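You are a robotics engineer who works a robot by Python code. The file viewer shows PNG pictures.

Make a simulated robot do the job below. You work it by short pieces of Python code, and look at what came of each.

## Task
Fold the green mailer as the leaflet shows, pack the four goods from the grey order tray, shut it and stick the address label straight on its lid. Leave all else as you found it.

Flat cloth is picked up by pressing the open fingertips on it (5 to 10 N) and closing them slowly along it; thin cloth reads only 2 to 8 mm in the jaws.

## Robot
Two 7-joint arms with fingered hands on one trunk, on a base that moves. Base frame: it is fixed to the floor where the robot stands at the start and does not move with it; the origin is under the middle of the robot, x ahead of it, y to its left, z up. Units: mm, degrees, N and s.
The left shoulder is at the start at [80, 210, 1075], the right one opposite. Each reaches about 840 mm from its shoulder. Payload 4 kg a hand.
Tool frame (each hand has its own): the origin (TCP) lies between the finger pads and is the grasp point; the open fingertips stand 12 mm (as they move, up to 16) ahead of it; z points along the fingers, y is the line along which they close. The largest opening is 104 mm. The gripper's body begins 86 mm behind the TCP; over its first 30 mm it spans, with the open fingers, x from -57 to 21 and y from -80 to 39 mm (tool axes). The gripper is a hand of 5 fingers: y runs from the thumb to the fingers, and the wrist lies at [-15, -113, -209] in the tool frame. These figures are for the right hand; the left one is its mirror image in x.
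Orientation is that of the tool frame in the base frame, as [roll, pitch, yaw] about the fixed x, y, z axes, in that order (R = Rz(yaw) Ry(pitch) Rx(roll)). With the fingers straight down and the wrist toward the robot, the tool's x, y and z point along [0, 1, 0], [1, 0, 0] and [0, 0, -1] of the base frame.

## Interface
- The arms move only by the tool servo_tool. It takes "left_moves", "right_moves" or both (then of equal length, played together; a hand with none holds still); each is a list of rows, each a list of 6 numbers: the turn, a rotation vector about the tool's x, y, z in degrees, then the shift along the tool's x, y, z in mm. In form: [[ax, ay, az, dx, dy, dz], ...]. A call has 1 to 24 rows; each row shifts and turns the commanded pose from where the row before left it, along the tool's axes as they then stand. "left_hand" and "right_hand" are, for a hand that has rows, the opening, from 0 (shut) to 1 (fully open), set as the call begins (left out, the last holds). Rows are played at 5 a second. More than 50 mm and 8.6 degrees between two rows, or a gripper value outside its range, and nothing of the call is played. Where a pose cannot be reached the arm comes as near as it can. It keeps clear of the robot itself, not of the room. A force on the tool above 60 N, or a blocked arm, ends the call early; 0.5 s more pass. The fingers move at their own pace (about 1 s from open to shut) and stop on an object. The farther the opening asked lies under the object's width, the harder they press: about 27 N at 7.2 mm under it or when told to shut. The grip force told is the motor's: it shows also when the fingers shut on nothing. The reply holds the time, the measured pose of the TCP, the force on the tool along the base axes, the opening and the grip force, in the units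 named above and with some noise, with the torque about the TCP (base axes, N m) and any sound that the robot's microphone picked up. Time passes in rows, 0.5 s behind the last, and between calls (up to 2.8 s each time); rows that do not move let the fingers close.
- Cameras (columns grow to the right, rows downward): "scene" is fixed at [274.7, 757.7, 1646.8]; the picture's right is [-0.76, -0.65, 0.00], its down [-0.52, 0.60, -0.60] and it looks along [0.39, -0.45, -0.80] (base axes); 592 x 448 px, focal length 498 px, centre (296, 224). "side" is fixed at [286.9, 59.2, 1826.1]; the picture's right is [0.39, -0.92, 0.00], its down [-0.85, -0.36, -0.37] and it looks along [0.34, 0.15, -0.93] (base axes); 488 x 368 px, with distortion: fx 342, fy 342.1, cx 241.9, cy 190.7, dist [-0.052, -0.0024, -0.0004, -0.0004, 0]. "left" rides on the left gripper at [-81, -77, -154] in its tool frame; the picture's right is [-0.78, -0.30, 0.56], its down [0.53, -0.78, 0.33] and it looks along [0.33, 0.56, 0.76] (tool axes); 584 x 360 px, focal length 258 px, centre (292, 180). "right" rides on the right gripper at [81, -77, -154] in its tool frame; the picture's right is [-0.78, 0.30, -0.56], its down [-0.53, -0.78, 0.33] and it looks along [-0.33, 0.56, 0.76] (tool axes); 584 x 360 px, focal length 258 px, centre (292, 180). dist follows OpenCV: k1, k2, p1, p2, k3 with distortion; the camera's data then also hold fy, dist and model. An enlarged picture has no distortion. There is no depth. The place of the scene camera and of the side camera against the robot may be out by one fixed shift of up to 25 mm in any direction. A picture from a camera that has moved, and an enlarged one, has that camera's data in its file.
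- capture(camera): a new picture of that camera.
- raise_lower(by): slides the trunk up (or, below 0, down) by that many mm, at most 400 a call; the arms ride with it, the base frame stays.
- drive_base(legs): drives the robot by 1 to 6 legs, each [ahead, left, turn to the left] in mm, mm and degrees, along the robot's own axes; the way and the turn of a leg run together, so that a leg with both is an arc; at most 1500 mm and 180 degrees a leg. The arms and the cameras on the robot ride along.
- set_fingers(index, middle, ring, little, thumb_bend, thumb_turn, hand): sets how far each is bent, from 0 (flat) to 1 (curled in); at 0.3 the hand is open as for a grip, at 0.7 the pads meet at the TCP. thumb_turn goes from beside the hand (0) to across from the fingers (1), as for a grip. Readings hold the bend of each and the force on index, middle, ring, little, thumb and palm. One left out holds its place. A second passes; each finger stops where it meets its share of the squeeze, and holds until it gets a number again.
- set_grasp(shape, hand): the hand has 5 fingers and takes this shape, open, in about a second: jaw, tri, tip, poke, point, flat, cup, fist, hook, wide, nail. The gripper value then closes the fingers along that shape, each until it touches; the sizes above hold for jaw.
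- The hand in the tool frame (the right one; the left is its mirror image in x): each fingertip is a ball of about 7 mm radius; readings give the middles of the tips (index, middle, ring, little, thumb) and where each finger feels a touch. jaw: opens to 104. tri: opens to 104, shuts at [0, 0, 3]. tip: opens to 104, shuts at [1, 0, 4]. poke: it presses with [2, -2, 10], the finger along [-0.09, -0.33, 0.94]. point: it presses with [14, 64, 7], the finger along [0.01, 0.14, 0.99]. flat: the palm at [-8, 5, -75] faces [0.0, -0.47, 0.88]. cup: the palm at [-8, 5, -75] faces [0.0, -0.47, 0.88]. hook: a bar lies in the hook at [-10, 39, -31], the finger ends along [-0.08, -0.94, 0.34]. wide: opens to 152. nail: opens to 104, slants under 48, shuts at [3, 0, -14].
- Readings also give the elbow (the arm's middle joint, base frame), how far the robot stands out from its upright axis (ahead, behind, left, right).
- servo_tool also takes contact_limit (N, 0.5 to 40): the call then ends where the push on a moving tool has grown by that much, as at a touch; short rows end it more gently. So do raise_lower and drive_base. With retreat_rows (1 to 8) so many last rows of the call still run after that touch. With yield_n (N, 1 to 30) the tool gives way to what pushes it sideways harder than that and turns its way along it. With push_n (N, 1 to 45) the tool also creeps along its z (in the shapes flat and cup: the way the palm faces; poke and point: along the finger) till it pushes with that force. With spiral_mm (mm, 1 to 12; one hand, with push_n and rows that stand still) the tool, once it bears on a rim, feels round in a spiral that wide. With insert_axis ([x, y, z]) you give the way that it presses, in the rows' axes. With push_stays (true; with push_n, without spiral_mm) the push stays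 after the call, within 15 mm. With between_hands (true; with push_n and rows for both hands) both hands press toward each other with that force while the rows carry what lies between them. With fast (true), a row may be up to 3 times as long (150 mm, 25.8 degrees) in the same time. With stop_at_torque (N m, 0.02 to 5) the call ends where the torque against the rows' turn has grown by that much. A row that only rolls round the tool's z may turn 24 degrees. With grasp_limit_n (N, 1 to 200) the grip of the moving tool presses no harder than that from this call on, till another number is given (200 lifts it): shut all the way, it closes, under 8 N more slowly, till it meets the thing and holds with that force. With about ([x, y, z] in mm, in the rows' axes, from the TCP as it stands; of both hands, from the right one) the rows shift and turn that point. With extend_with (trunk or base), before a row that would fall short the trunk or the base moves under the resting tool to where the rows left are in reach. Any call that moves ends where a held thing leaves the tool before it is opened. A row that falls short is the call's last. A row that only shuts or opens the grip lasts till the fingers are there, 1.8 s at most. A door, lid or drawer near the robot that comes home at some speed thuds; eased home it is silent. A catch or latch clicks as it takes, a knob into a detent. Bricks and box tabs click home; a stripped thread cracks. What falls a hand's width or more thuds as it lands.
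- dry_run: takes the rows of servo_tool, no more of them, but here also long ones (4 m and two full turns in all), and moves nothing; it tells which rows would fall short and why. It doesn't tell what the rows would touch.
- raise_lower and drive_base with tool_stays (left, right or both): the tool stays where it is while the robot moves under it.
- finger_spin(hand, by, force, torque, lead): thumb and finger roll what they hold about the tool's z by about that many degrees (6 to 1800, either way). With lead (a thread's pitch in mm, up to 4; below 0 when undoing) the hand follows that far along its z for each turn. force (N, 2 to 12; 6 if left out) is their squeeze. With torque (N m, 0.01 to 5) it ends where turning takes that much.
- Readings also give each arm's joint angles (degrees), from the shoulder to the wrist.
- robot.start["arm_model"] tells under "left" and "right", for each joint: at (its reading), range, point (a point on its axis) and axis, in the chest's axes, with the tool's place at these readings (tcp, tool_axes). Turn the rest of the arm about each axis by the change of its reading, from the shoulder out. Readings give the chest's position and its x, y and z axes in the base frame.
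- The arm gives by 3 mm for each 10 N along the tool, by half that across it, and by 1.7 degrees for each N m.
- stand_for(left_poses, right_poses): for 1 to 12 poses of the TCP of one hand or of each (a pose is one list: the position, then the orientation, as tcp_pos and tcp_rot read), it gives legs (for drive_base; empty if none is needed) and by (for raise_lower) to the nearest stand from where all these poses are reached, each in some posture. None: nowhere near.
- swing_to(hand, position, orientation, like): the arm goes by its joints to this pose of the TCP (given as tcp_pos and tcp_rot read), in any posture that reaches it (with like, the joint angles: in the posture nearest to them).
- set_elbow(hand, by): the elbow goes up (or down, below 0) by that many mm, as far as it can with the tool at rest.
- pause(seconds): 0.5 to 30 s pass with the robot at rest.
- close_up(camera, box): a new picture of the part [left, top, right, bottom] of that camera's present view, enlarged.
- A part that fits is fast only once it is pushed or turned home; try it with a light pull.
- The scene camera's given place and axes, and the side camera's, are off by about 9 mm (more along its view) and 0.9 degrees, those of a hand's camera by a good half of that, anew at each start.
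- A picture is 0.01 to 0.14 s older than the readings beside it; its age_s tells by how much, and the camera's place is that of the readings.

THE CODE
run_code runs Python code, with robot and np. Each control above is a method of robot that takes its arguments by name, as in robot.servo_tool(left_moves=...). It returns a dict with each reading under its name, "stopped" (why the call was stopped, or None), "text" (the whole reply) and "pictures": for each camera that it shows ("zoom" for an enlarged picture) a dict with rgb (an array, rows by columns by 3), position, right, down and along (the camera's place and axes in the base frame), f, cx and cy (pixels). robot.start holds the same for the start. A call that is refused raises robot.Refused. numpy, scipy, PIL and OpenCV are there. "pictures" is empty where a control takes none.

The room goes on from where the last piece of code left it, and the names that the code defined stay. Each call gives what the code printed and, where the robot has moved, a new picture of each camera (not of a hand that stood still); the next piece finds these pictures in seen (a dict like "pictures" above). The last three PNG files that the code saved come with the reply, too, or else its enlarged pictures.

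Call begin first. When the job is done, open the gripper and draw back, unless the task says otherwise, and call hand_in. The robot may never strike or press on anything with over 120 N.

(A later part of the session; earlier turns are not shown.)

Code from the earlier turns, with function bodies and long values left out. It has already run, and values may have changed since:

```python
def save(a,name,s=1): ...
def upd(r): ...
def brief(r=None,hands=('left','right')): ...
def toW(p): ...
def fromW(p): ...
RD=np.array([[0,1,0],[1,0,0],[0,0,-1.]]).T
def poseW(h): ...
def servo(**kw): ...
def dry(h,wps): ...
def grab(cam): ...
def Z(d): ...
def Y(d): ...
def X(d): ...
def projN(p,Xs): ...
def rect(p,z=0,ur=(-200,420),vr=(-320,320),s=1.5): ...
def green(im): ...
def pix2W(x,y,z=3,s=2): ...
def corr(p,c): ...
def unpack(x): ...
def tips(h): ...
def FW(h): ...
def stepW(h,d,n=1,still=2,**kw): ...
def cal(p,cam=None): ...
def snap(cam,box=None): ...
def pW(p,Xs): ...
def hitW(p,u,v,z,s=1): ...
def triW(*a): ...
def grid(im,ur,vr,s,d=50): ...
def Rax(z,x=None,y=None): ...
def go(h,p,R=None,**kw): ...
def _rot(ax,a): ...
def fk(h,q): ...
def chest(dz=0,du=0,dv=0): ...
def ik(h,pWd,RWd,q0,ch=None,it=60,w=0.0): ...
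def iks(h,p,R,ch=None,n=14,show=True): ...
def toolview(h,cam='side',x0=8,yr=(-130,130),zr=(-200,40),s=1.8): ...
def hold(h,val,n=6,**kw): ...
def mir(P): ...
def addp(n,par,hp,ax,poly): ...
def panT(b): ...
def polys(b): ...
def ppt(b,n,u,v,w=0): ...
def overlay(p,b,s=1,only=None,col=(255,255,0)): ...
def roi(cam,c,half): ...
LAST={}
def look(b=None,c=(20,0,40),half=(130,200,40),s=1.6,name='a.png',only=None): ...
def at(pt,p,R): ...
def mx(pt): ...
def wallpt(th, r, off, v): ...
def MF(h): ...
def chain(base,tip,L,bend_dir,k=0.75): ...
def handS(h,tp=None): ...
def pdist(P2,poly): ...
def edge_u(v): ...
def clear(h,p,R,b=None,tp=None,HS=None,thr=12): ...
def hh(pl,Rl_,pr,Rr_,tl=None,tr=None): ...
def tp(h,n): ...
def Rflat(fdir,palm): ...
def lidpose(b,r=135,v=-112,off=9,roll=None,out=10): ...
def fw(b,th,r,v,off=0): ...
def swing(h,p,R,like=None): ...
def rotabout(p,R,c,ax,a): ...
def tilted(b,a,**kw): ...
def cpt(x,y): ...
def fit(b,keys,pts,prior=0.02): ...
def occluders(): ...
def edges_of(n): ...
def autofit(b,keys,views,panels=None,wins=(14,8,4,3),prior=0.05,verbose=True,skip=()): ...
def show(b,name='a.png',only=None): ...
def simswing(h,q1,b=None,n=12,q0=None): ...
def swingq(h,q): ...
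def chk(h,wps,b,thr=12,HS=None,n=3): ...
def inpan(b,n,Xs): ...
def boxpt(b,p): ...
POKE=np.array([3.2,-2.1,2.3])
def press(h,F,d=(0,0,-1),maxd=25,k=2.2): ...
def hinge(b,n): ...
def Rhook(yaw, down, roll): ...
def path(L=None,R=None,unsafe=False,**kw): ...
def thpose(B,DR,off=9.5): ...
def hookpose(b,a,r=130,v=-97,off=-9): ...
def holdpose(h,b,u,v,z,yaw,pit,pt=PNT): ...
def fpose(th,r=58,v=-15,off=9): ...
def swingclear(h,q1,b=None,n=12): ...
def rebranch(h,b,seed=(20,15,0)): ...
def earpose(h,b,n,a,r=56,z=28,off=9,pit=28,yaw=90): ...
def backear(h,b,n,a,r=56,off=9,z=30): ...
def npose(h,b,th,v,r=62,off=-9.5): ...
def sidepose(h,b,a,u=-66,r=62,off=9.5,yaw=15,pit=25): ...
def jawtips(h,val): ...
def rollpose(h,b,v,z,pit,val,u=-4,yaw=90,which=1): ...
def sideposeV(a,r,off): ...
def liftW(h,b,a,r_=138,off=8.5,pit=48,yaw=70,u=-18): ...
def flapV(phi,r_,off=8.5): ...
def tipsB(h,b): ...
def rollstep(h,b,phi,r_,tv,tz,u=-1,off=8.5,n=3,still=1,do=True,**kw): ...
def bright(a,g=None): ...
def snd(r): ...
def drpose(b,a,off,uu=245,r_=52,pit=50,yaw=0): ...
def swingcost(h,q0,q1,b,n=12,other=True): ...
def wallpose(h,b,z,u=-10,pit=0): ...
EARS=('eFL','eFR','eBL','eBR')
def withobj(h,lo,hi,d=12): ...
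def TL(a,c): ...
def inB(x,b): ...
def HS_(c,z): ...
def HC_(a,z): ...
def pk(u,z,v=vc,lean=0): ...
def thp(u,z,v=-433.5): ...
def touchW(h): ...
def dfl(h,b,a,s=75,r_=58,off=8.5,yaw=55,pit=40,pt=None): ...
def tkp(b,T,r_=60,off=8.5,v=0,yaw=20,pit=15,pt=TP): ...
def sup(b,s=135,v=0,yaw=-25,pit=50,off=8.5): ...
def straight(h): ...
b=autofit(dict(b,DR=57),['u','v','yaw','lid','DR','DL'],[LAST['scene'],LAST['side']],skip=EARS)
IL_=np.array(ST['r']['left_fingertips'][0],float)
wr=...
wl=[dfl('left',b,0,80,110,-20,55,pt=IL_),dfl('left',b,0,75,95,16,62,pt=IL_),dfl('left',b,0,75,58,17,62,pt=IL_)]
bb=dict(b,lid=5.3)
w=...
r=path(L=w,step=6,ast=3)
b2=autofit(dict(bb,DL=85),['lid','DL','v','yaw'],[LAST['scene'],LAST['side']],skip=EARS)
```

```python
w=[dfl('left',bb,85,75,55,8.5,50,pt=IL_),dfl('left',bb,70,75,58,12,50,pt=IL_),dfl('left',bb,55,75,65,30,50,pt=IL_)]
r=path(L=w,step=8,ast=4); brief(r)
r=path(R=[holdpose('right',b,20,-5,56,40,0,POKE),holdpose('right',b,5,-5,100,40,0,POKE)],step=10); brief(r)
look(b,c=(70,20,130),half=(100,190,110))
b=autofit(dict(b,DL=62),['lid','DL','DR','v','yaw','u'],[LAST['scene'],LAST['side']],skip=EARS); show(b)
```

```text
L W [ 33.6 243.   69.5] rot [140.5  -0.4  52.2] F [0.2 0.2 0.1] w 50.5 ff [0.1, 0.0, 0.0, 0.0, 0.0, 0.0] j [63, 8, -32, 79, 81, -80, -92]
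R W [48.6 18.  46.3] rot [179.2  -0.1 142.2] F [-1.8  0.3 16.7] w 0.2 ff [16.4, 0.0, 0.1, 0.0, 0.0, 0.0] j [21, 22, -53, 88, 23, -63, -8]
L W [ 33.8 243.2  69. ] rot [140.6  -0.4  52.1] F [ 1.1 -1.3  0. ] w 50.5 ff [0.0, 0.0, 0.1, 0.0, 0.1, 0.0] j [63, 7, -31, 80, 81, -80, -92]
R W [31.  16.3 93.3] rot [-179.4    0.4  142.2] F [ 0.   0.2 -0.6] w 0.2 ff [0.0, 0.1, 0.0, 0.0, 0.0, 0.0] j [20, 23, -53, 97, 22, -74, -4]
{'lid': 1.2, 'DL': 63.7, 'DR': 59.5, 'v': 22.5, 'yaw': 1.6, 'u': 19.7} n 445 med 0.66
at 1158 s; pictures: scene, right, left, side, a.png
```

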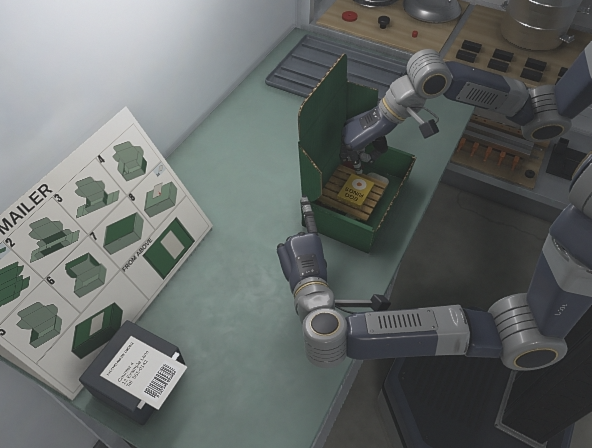

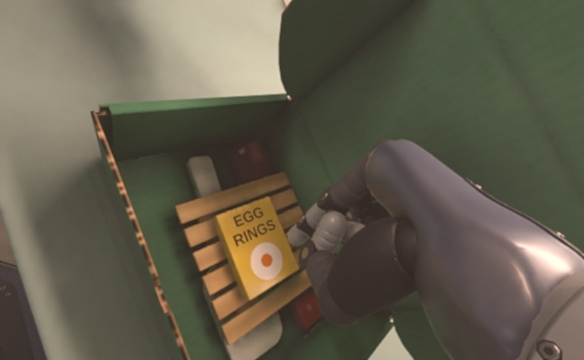

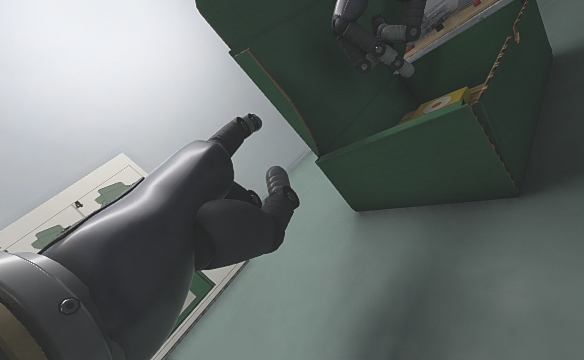

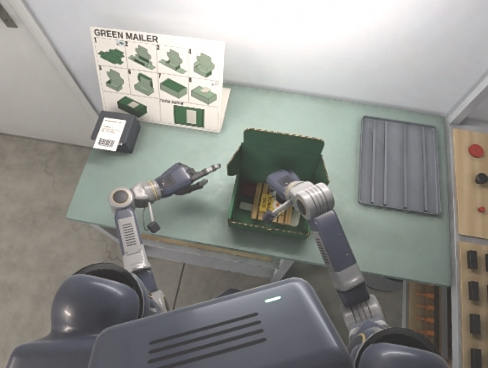

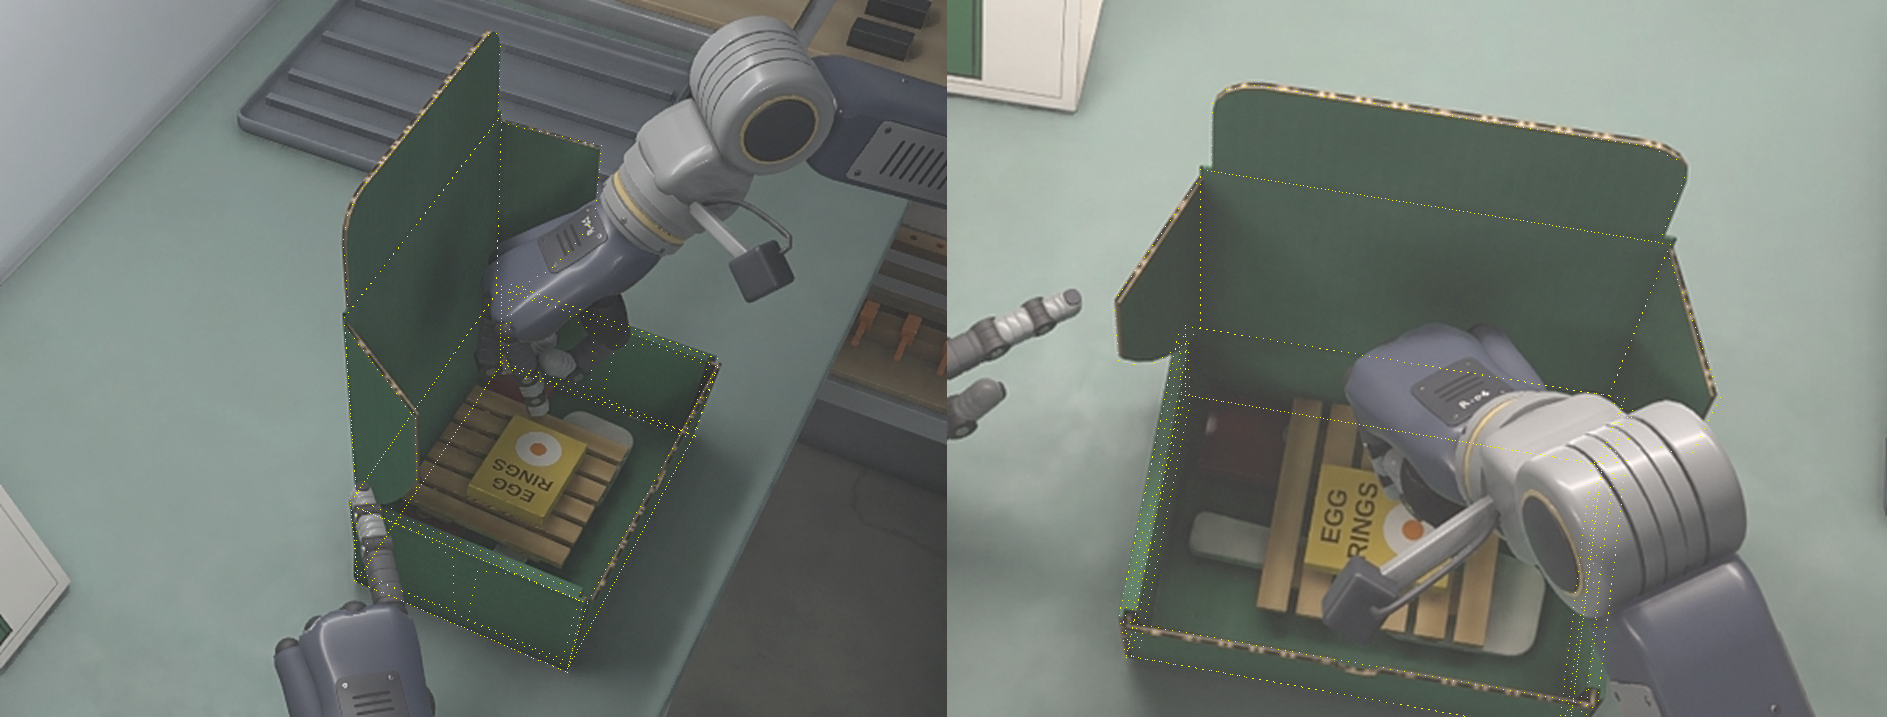

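```python
b['T']=0
def sup(b,s=135,v=0,yaw=-25,pit=50,off=8.5,pt=None):
    return at(mx(IL_ if pt is None else pt),ppt(b,'lid',152+s,v,off),Z(b['yaw']+yaw)@Y(-pit)@RD)
bb=dict(b,lid=4)
for yaw in(-25,-40):
  for pit in (35,50):
    for T,s in [(0,135),(45,135),(70,125),(90,112),(103,105)]:
        bt=dict(bb,T=T); wl=sup(bt,s,0,yaw,pit); wr_=tkp(bt,T,58,v=-10,yaw=25,pit=15)
        print(yaw,pit,T,wl[0].round(),clear('left',*wl,bt),'|',wr_[0].round(),clear('right',*wr_,bt),hh(*wl,*wr_))
```

```text
-25 35 0 [ 42.  61. 136.] {'lid': (0.1, 'idx3'), 'T': (8.1, 'idx3')} | [117.  13. 286.] {'T': (0.1, 'idx3')} (np.float64(58.5), 'idx2', 'idx3')
-25 35 45 [ 42.  61. 136.] {'lid': (0.1, 'idx3'), 'T': (8.1, 'idx3')} | [ 73.  12. 276.] {'T': (0.1, 'idx3')} (np.float64(39.1), 'idx2', 'idx3')
-25 35 70 [ 42.  61. 126.] {'lid': (0.1, 'idx3')} | [ 56.  11. 257.] {'T': (0.0, 'idx3')} (np.float64(31.0), 'idx1', 'idx3')
-25 35 90 [ 42.  61. 113.] {'lid': (0.1, 'idx3')} | [ 49.  11. 238.] {'T': (-0.1, 'idx3')} (np.float64(27.3), 'idx1', 'idx3')
-25 35 103 [ 42.  61. 106.] {'lid': (0.1, 'idx3'), 'T': (6.6, 'palm')} | [ 48.  11. 225.] {'T': (-0.1, 'idx3')} (np.float64(23.0), 'idx1', 'idx3')
-25 50 0 [ 62.  52. 122.] {'lid': (-0.2, 'idx3'), 'T': (7.9, 'idx3')} | [117.  13. 286.] {'T': (0.1, 'idx3')} (np.float64(60.4), 'idx3', 'idx3')
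-25 50 45 [ 62.  52. 122.] {'lid': (-0.2, 'idx3'), 'T': (7.9, 'idx3')} | [ 73.  12. 276.] {'T': (0.1, 'idx3')} (np.float64(46.0), 'idx2', 'idx3')
-25 50 70 [ 62.  52. 112.] {'lid': (-0.2, 'idx3')} | [ 56.  11. 257.] {'T': (0.0, 'idx3')} (np.float64(40.0), 'idx2', 'idx3')
-25 50 90 [62. 52. 99.] {'lid': (-0.2, 'idx3')} | [ 49.  11. 238.] {'T': (-0.1, 'idx3')} (np.float64(35.9), 'idx1', 'idx3')
-25 50 103 [62. 52. 92.] {'lid': (-0.2, 'idx3')} | [ 48.  11. 225.] {'T': (-0.1, 'idx3')} (np.float64(30.9), 'idx1', 'idx3')
-40 35 0 [ 54.  74. 136.] {'lid': (0.2, 'idx3'), 'T': (8.2, 'idx3'), 'DL': (10.8, 'palm')} | [117.  13. 286.] {'T': (0.1, 'idx3')} (np.float64(58.4), 'idx2', 'idx3')
-40 35 45 [ 54.  74. 136.] {'lid': (0.2, 'idx3'), 'T': (8.2, 'idx3'), 'DL': (10.8, 'palm')} | [ 73.  12. 276.] {'T': (0.1, 'idx3')} (np.float64(42.1), 'idx2', 'idx3')
-40 35 70 [ 53.  74. 126.] {'lid': (0.2, 'idx3'), 'DL': (4.8, 'palm')} | [ 56.  11. 257.] {'T': (0.0, 'idx3')} (np.float64(37.1), 'idx1', 'idx3')
-40 35 90 [ 53.  74. 113.] {'lid': (0.2, 'idx3'), 'T': (10.8, 'palm'), 'DL': (1.0, 'palm')} | [ 49.  11. 238.] {'T': (-0.1, 'idx3')} (np.float64(34.5), 'idx1', 'idx3')
-40 35 103 [ 53.  74. 106.] {'lid': (0.2, 'idx3'), 'T': (2.2, 'palm'), 'DL': (1.0, 'palm')} | [ 48.  11. 225.] {'T': (-0.1, 'idx3')} (np.float64(30.9), 'idx1', 'idx3')
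-40 50 0 [ 71.  60. 122.] {'lid': (-0.0, 'idx3'), 'T': (8.0, 'idx3'), 'DL': (1.1, 'palm')} | [117.  13. 286.] {'T': (0.1, 'idx3')} (np.float64(60.5), 'idx3', 'idx3')
-40 50 45 [ 71.  60. 122.] {'lid': (-0.0, 'idx3'), 'T': (8.0, 'idx3'), 'DL': (1.1, 'palm')} | [ 73.  12. 276.] {'T': (0.1, 'idx3')} (np.float64(47.4), 'idx2', 'idx3')
-40 50 70 [ 70.  60. 112.] {'lid': (-0.0, 'idx3'), 'DL': (1.1, 'palm')} | [ 56.  11. 257.] {'T': (0.0, 'idx3')} (np.float64(44.2), 'idx2', 'idx3')
-40 50 90 [70. 60. 99.] {'lid': (-0.0, 'idx3'), 'DL': (1.1, 'palm')} | [ 49.  11. 238.] {'T': (-0.1, 'idx3')} (np.float64(41.7), 'idx2', 'idx3')
-40 50 103 [70. 60. 92.] {'lid': (-0.0, 'idx3'), 'DL': (1.1, 'palm')} | [ 48.  11. 225.] {'T': (-0.1, 'idx3')} (np.float64(37.3), 'idx2', 'idx3')
at 1158 s; pictures: none, as the robot has not moved
```

```python
def Rq(yaw,pit): return Z(yaw)@Y(-pit)@RD
wR=[(np.array([-25,0,130.]),Rq(38,5)),(np.array([-25,-10,260.]),Rq(32,15)),(np.array([20,0,345.]),Rq(27,15)),(np.array([135,13,335.]),Rq(27,15)),tkp(dict(b,T=0),0,58,off=20,v=-10,yaw=25,pit=15)]
chk('right',wR,b,thr=20,n=8)
s0=sup(b,135,0,-25,42,off=60); s1=sup(b,135,0,-25,42,off=18)
wL=[(np.array([-70,250,120.]),Rq(-40,42)),(np.array([-85,150,140.]),Rq(-28,42)),(np.array([-60,90,135.]),Rq(-25,42)),s0,s1]
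chk('left',wL,b,thr=20,n=8)
print(wR[-1][0],s0[0],s1[0])
```

```text
right every row is in reach | {'T': (3.1, 'th2', [138.0, 14.0, 284.0])}
left every row is in reach | {'lid': (9.4, 'idx3', [48.0, 57.0, 130.0]), 'T': (14.4, 'idx3', [48.0, 57.0, 130.0])}
[138.1  13.6 283.9] [  6.5  55.7 132.6] [ 48.4  56.9 129.5]
at 1158 s; pictures: scene, side
```

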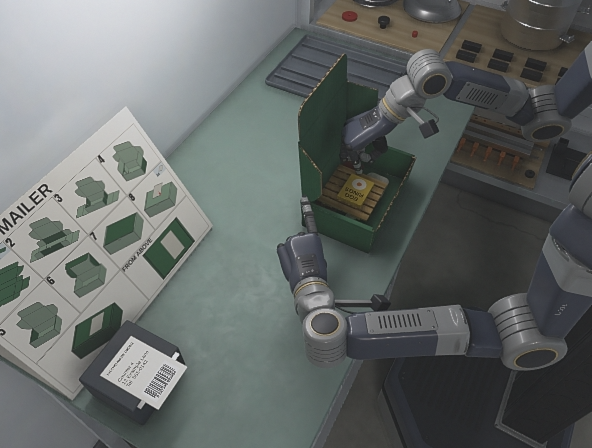

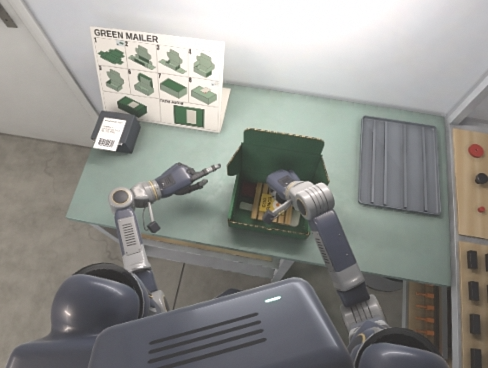

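```python
wR=[(np.array([-25,0,130.]),Rq(38,5)),(np.array([-25,-10,260.]),Rq(32,12)),(np.array([20,0,345.]),Rq(27,12)),(np.array([135,13,335.]),Rq(27,8)),tkp(dict(b,T=0),0,58,off=18,v=-10,yaw=25,pit=3)]
if chk('right',wR,b,thr=20,n=8):
    r=path(R=wR,step=22); brief(r,['right'])
    r=path(L=wL,step=20); brief(r,['left'])
look(b,c=(70,20,170),half=(100,190,130))
```

```text
right every row is in reach | {'T': (6.1, 'th2', [137.0, 14.0, 284.0])}
R W [136.1  14.4 283. ] rot [177.5   0.  127.4] F [-0.2  0.5  0.7] w 0.2 ff [0.0, 0.0, 0.1, 0.0, 0.1, 0.0] j [6, 57, -38, 87, 29, -91, 15]
L W [ 48.4  57.4 131.4] rot [138.    0.   77.2] F [-0.3 -0.4 -0.3] w 50.5 ff [0.0, 0.1, 0.0, 0.1, 0.1, 0.1] j [82, -48, -53, 106, 50, -51, -100]
at 1168 s; pictures: scene, right, left, side, a.png
```

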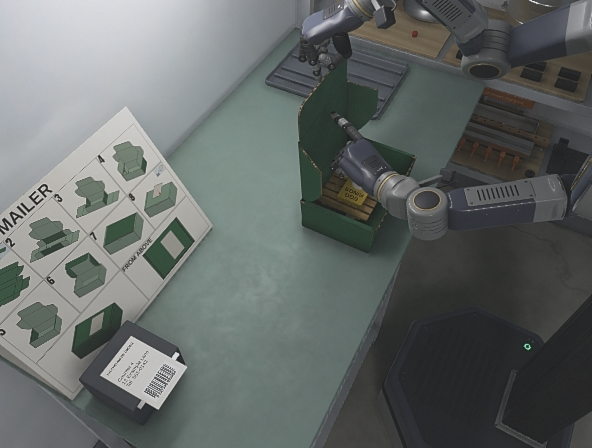

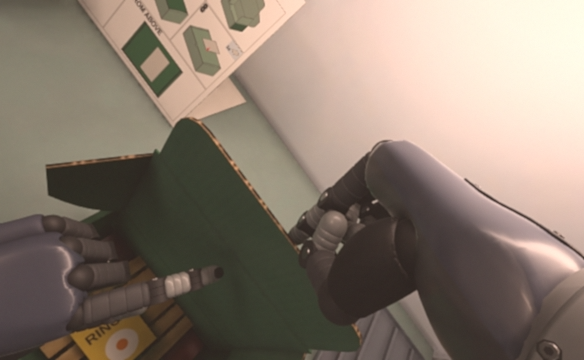

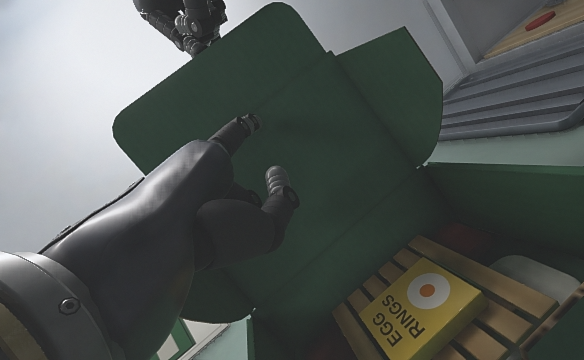

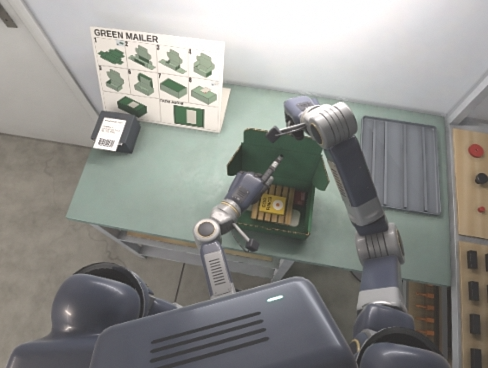

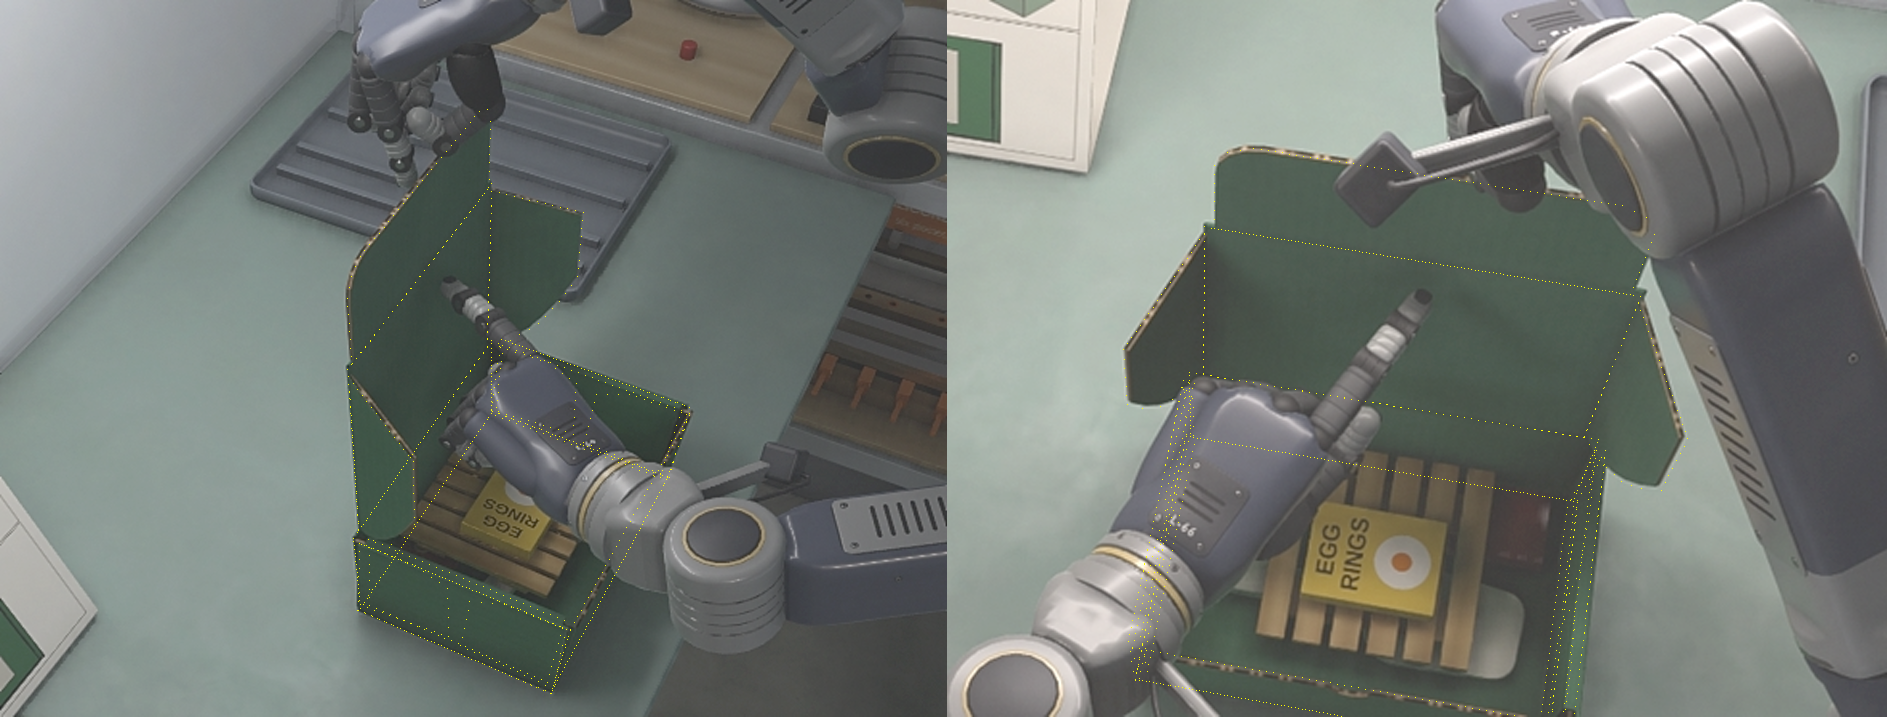

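```python
bb=dict(b,lid=4.3)
wl=sup(bb,136,0,-25,42,off=8.5)
Ws=[tkp(bb,T,56,v=-2,yaw=25,pit=p_) for T,p_ in [(0,3),(14,4),(28,6),(42,8)]]
r=path(L=[wl]*4,R=Ws,step=5,ast=3); brief(r)
look(b,c=(70,20,170),half=(100,190,130))
b2=autofit(dict(bb,T=35),['lid','T','u','yaw'],[LAST['scene'],LAST['side']],skip=EARS); show(b2)
```

```text
L W [ 49.2  56.2 128.3] rot [137.6  -0.1  77.3] F [-5.1 -0.  -2.1] w 51.1 ff [6.0, 0.1, 0.1, 0.0, 0.0, 0.0] j [82, -47, -53, 105, 51, -51, -100]
R W [ 78.7  19.4 277.2] rot [171.7  -0.4 127.4] F [ 5.3 -0.6  3.4] w 0.2 ff [5.3, 0.0, 0.1, 0.0, 0.0, 0.0] j [9, 47, -40, 104, 23, -93, 20]
{'lid': 9.9, 'T': 23.9, 'u': 32.2, 'yaw': 1.8} n 408 med 0.7
at 1171 s; pictures: scene, right, side, a.png
```

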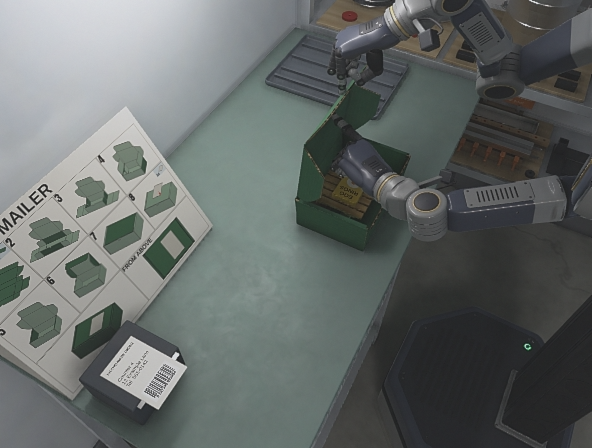

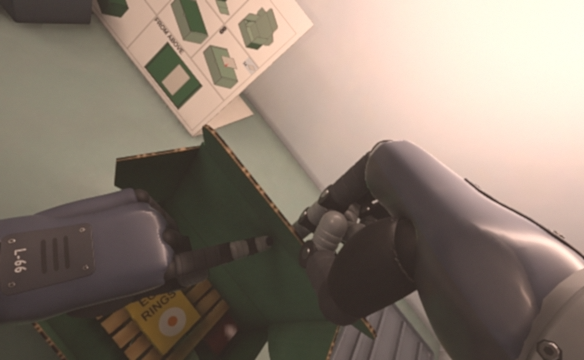

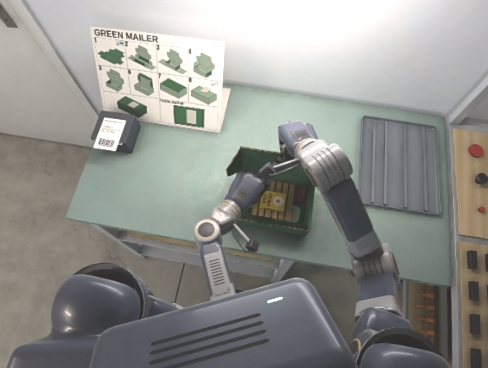

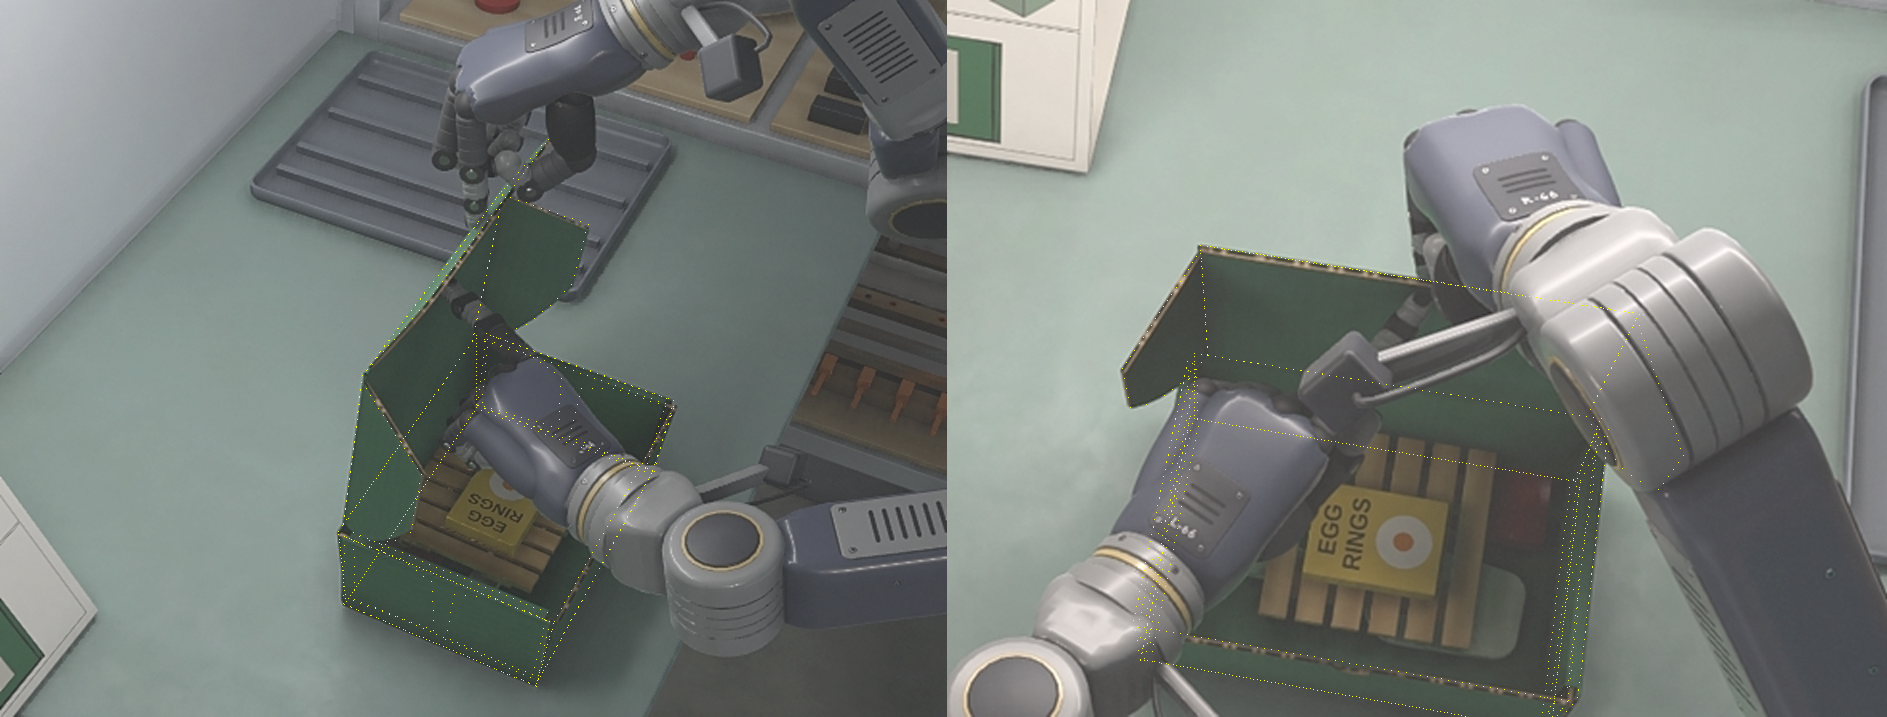

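```python
b2=autofit(dict(b2,T=28),['lid','T','u','yaw','DL','DR','v'],[LAST['scene'],LAST['side']],skip=EARS)
r=upd(robot.pause(seconds=1)); brief(r); print(MF('left'),MF('right'))
print(inpan(b2,'T',tips('right')[0]),inpan(b2,'lid',tips('left')[0]))
pl=snap('left',None) if False else upd(robot.capture(camera='left'))
```

```text
{'lid': 9.9, 'T': 24.0, 'u': 32.4, 'yaw': 2.0, 'DL': 64.3, 'DR': 62.9, 'v': 23.5} n 409 med 0.48
L W [ 50.   55.4 128.3] rot [137.8  -0.4  77.1] F [-5.7 -0.6 -2.4] w 54.9 ff [5.8, 0.0, 0.0, 0.0, 0.1, 0.1] j [82, -47, -54, 105, 50, -51, -100]
R W [ 78.   18.5 276.5] rot [171.7  -0.4 127.4] F [4.8 1.2 1.8] w 0.2 ff [5.2, 0.0, 0.2, 0.0, 0.0, 0.1] j [9, 47, -41, 104, 23, -93, 20]
[-5.3 -0.6 -2.4] [4.6 0.6 1.6]
[358.1  -4.3   1.9] [293.6  -3.2   9.8]
at 1172 s; pictures: scene, left, side
```

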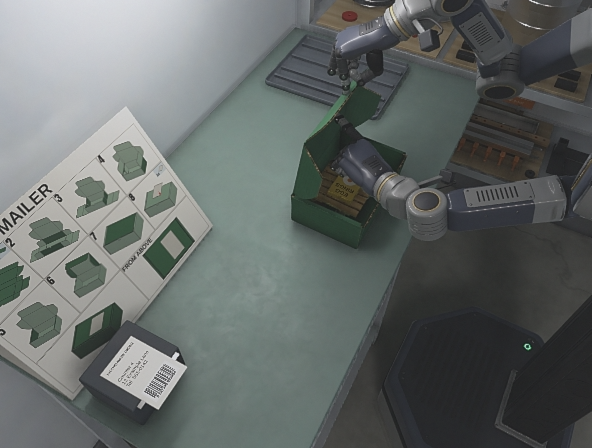

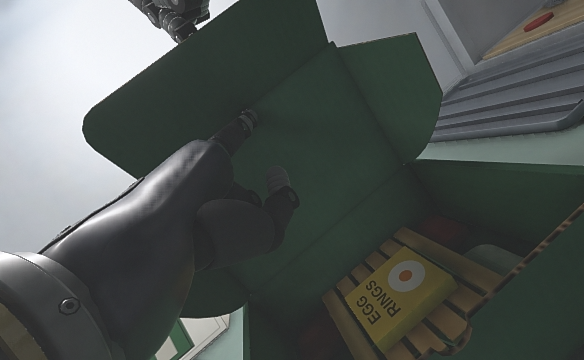

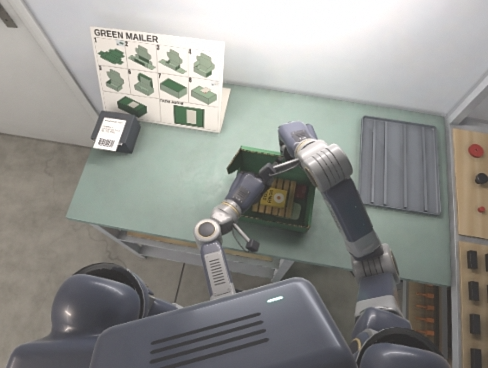

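```python
look(b,c=(70,20,150),half=(100,190,130))
b2=autofit(dict(b2,T=28,u=40,lid=14),['lid','T','u','yaw','DL','DR','v','pitch','z'],[LAST['scene'],LAST['side']],skip=EARS); show(b2)
print(inpan(b2,'T',tips('right')[0]),inpan(b2,'lid',tips('left')[0]))
```

```text
{'lid': 12.3, 'T': 27.0, 'u': 45.9, 'yaw': 0.8, 'DL': 64.5, 'DR': 64.9, 'v': 23.0, 'pitch': -2.3, 'z': 4.6} n 434 med 0.63
[352.7  -2.8  -4.3] [289.2  -1.2   9.4]
at 1173 s; pictures: a.png
```

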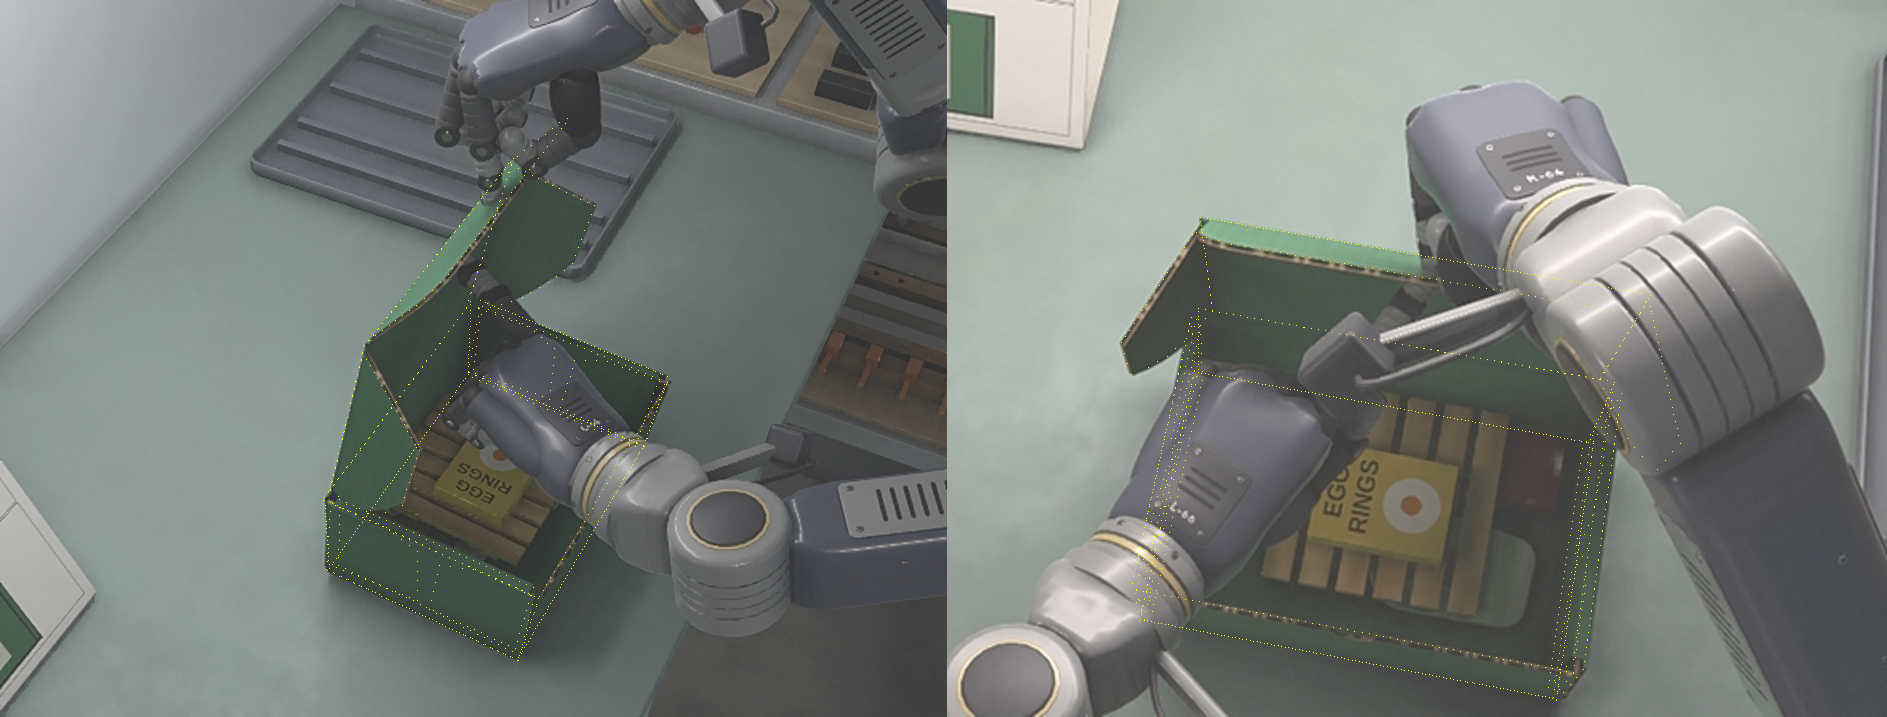

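```python
r=stepW('left',(-2,0,-6),n=3,still=3); brief(r); print(MF('left'),MF('right'))
look(b,c=(70,20,150),half=(100,190,130))
b2=autofit(dict(b2),['lid','T','u','yaw','DL','DR','v','pitch','z'],[LAST['scene'],LAST['side']],skip=EARS); show(b2)
print(inpan(b2,'T',tips('right')[0]),inpan(b2,'lid',tips('left')[0]))
```

```text
L W [ 47.3  55.2 129.2] rot [136.4   0.1  77.4] F [-2.9  0.1  6.8] w 52.5 ff [11.5, 0.0, 0.0, 0.0, 0.0, 0.0] j [81, -48, -52, 104, 53, -51, -102]
R W [ 77.2  19.2 276.9] rot [171.9  -0.4 127.4] F [ 2.5 -0.5  1.4] w 0.2 ff [2.6, 0.1, 0.0, 0.0, 0.0, 0.0] j [9, 47, -40, 104, 23, -93, 20]
[-3.6 -0.9  6.3] [ 2.3 -0.1  1.1]
{'lid': 14.2, 'T': 21.2, 'u': 46.8, 'yaw': 0.8, 'DL': 64.2, 'DR': 68.1, 'v': 22.6, 'pitch': -2.2, 'z': 2.0} n 434 med 0.59
[354.7  -1.6  -5.1] [293.5  -0.3  10.2]
at 1174 s; pictures: scene, side, a.png
```

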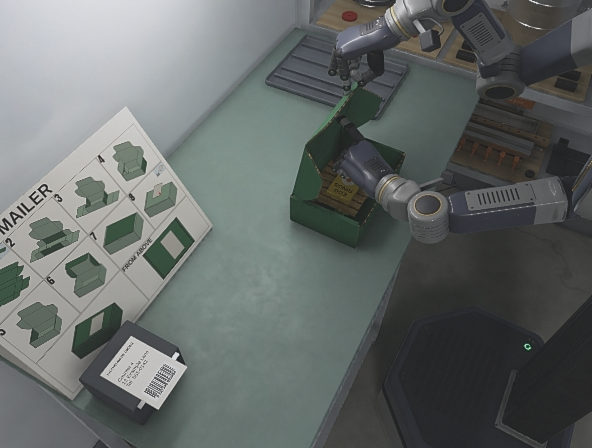

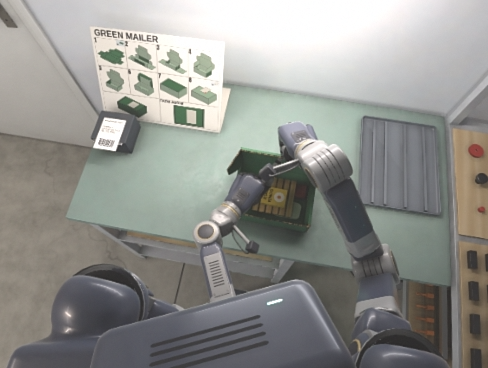

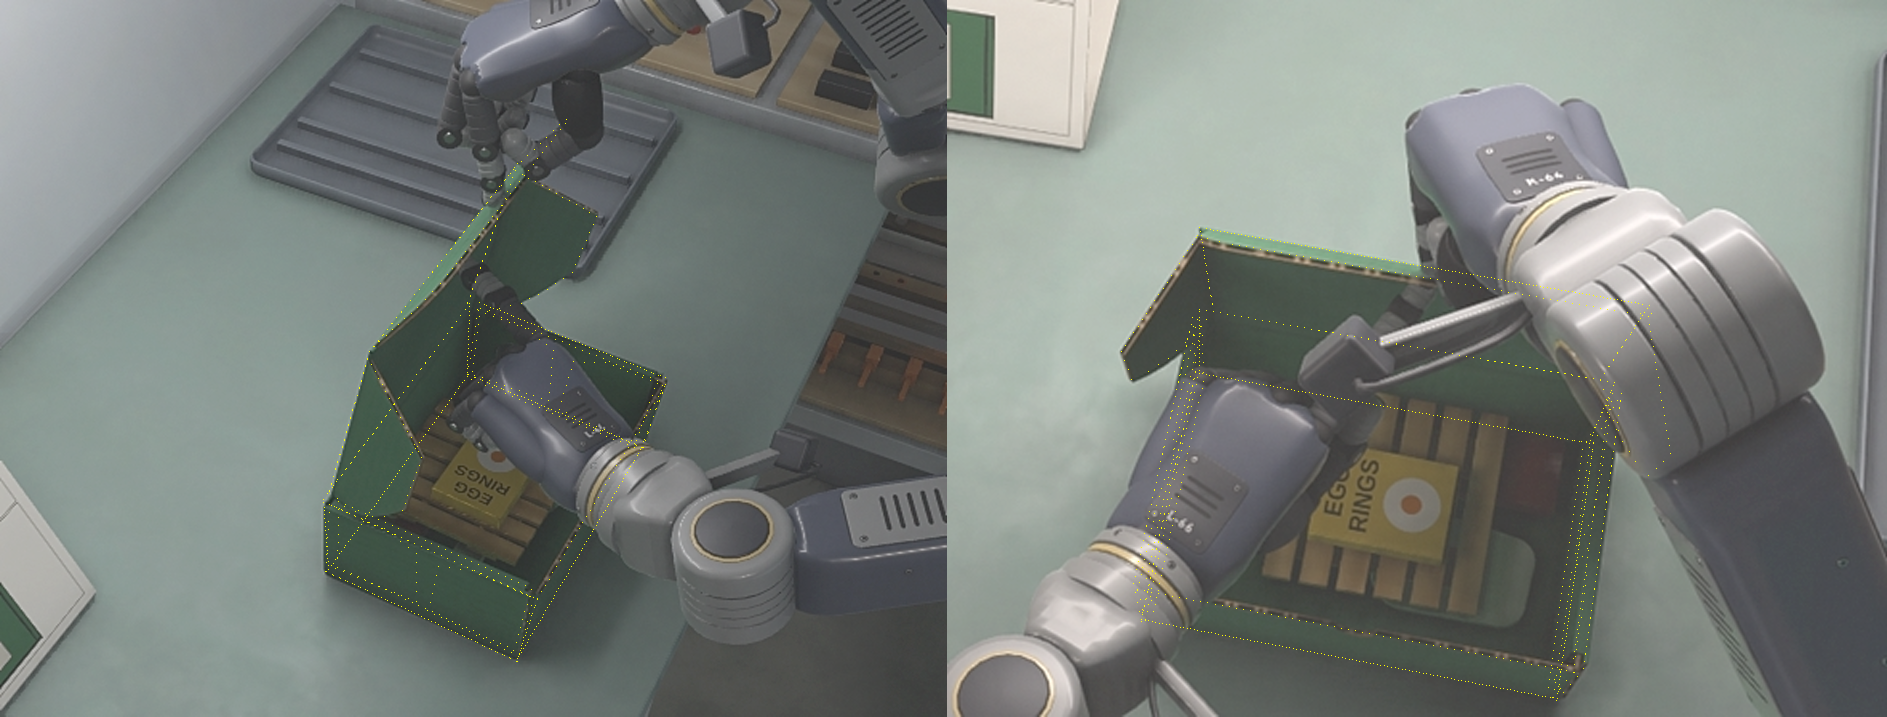

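```python
p=snap('left',(200,70,320,160)); save(bright(p['rgb'],0.5),'b.png')
r=stepW('left',(0,0,3),n=2,still=1)
pl,Rl=poseW('left'); pr,Rr=poseW('right')
r=path(R=[(pr+[14,0,8],Rr),(pr+[30,0,14],Rr)],step=5); brief(r)
r=path(L=[(pl+[-22,0,0],Rl)],step=5); brief(r)
look(b,c=(70,20,150),half=(100,190,130))
b2=autofit(dict(b2,T=5,lid=8,pitch=0,z=1.4),['lid','T','u','yaw','DL','DR','v'],[LAST['scene'],LAST['side']],skip=EARS); show(b2)
```

```text
L W [ 47.7  55.2 130.9] rot [136.7   0.   77.4] F [-0.1 -2.   7.2] w 51.4 ff [8.2, 0.1, 0.0, 0.0, 0.1, 0.0] j [82, -48, -53, 105, 52, -51, -101]
R W [105.   19.1 288.7] rot [171.9  -0.4 127.4] F [ 0.5 -0.8  0.6] w 0.2 ff [0.0, 0.0, 0.0, 0.1, 0.0, 0.0] j [7, 52, -38, 98, 25, -91, 18]
extra {'heard': 'click, click'}
L W [ 24.6  54.4 127.3] rot [138.1   0.   77.4] F [-0.3 -1.   0.4] w 49.5 ff [0.0, 0.1, 0.0, 0.0, 0.1, 0.0] j [76, -50, -48, 108, 52, -51, -102]
R W [106.3  19.3 289.7] rot [171.9  -0.4 127.4] F [ 0.9  0.4 -0.4] w 0.2 ff [0.4, 0.0, 0.0, 0.1, 0.0, 0.1] j [7, 52, -38, 98, 26, -91, 18]
heard click, click
{'lid': 4.5, 'T': 9.0, 'u': 46.6, 'yaw': 0.8, 'DL': 76.1, 'DR': 64.0, 'v': 22.8} n 363 med 0.66
at 1180 s; pictures: scene, right, left, side, b.png, a.png
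```

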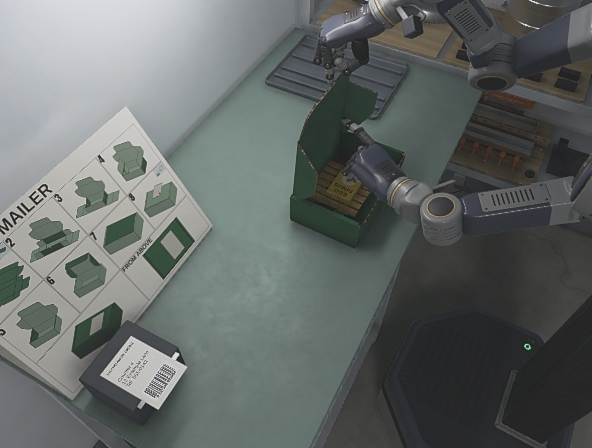

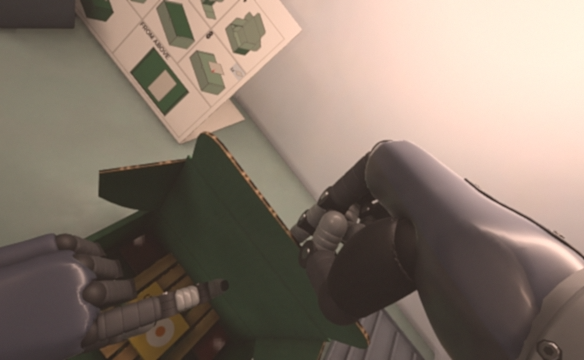

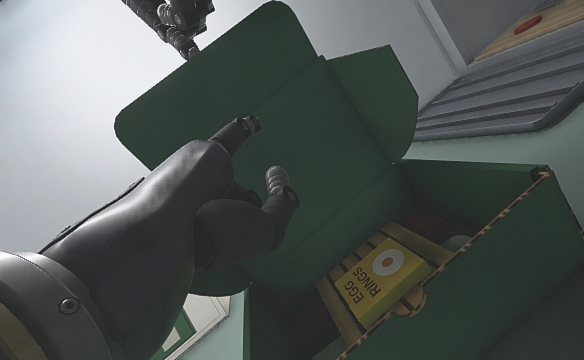

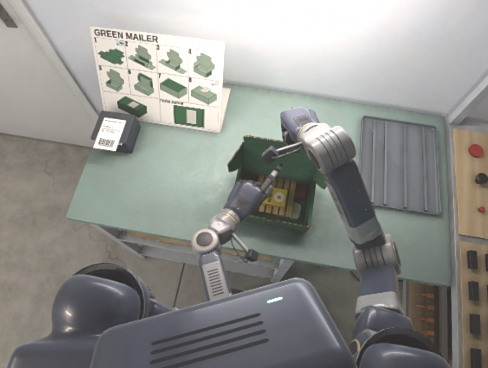

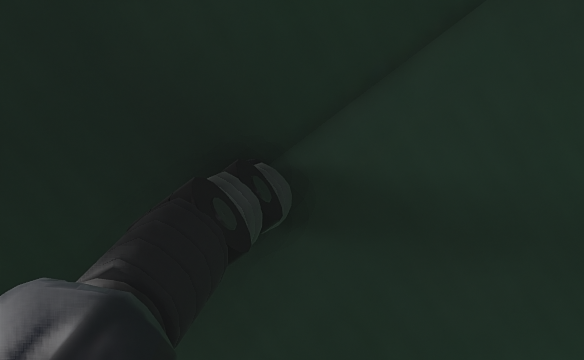

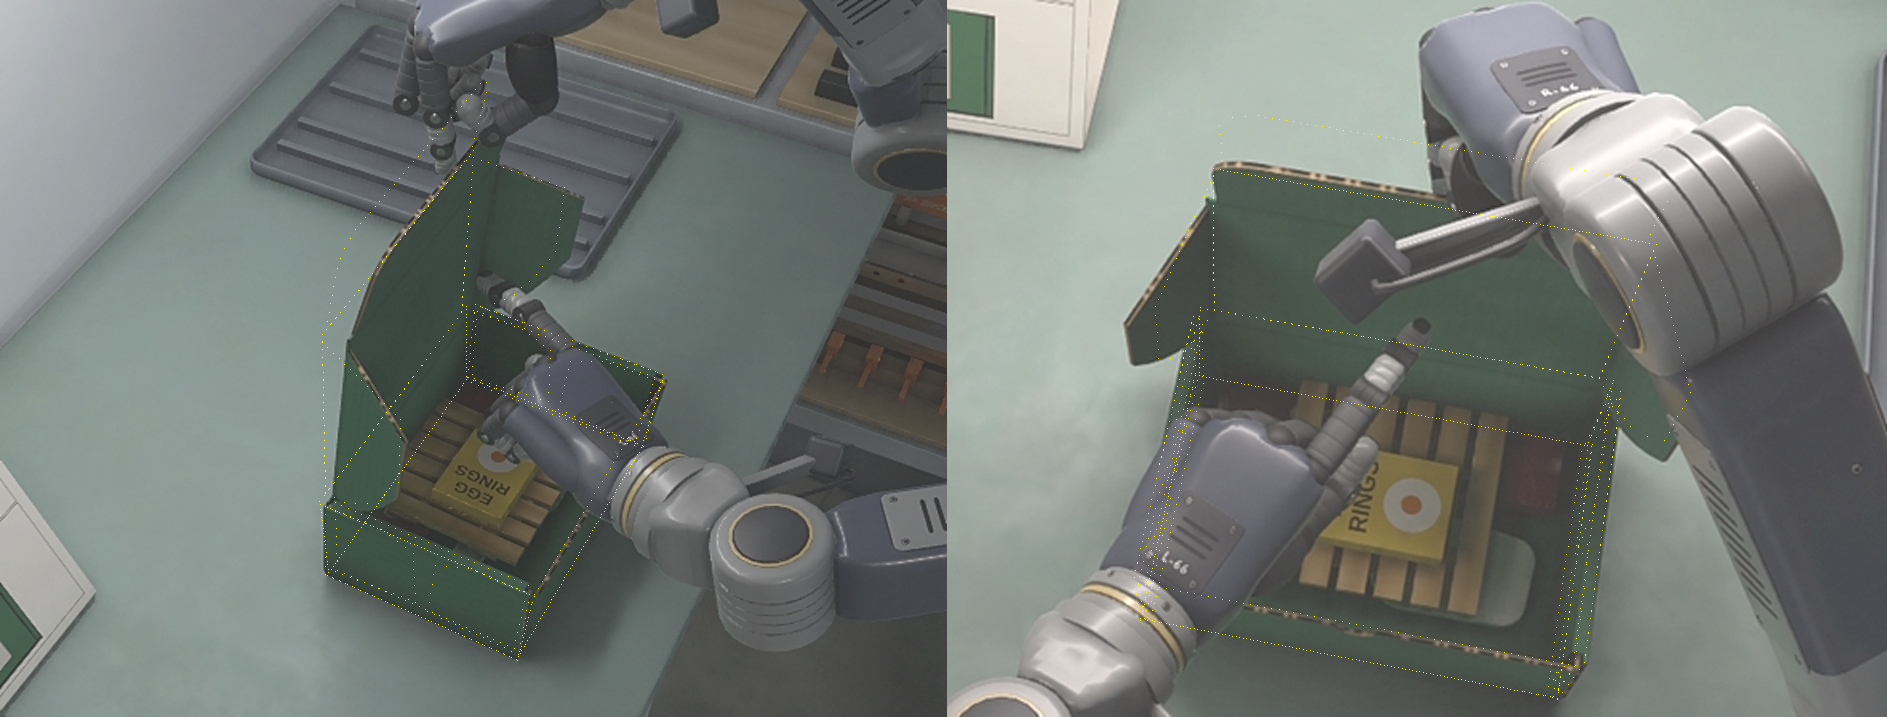

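```python
b3=autofit(dict(b2,T=12,lid=10,DL=64,DR=65,pitch=0,z=1.4),['lid','T','u','yaw','DL','DR','v'],[LAST['scene'],LAST['side']],skip=EARS)
b3=autofit(b3,['lid','T','B','F','DL','DR','SL','SR'],[LAST['scene'],LAST['side']],skip=EARS,wins=(6,4,3)); show(b3)
p=snap('left'); save(bright(p['rgb'],0.5),'b.png',2.5)
p=snap('scene',(280,170,400,260)); save(bright(p['rgb'],0.5),'c.png',2)
```

```text
{'lid': 11.7, 'T': 8.0, 'u': 46.5, 'yaw': 0.8, 'DL': 64.4, 'DR': 64.4, 'v': 22.3} n 396 med 0.79
{'lid': 4.9, 'T': 12.7, 'B': 88.6, 'F': 87.5, 'DL': 63.2, 'DR': 64.4, 'SL': 89.7, 'SR': 87.7} n 405 med 0.61
at 1180 s; pictures: a.png, b.png, c.png
```

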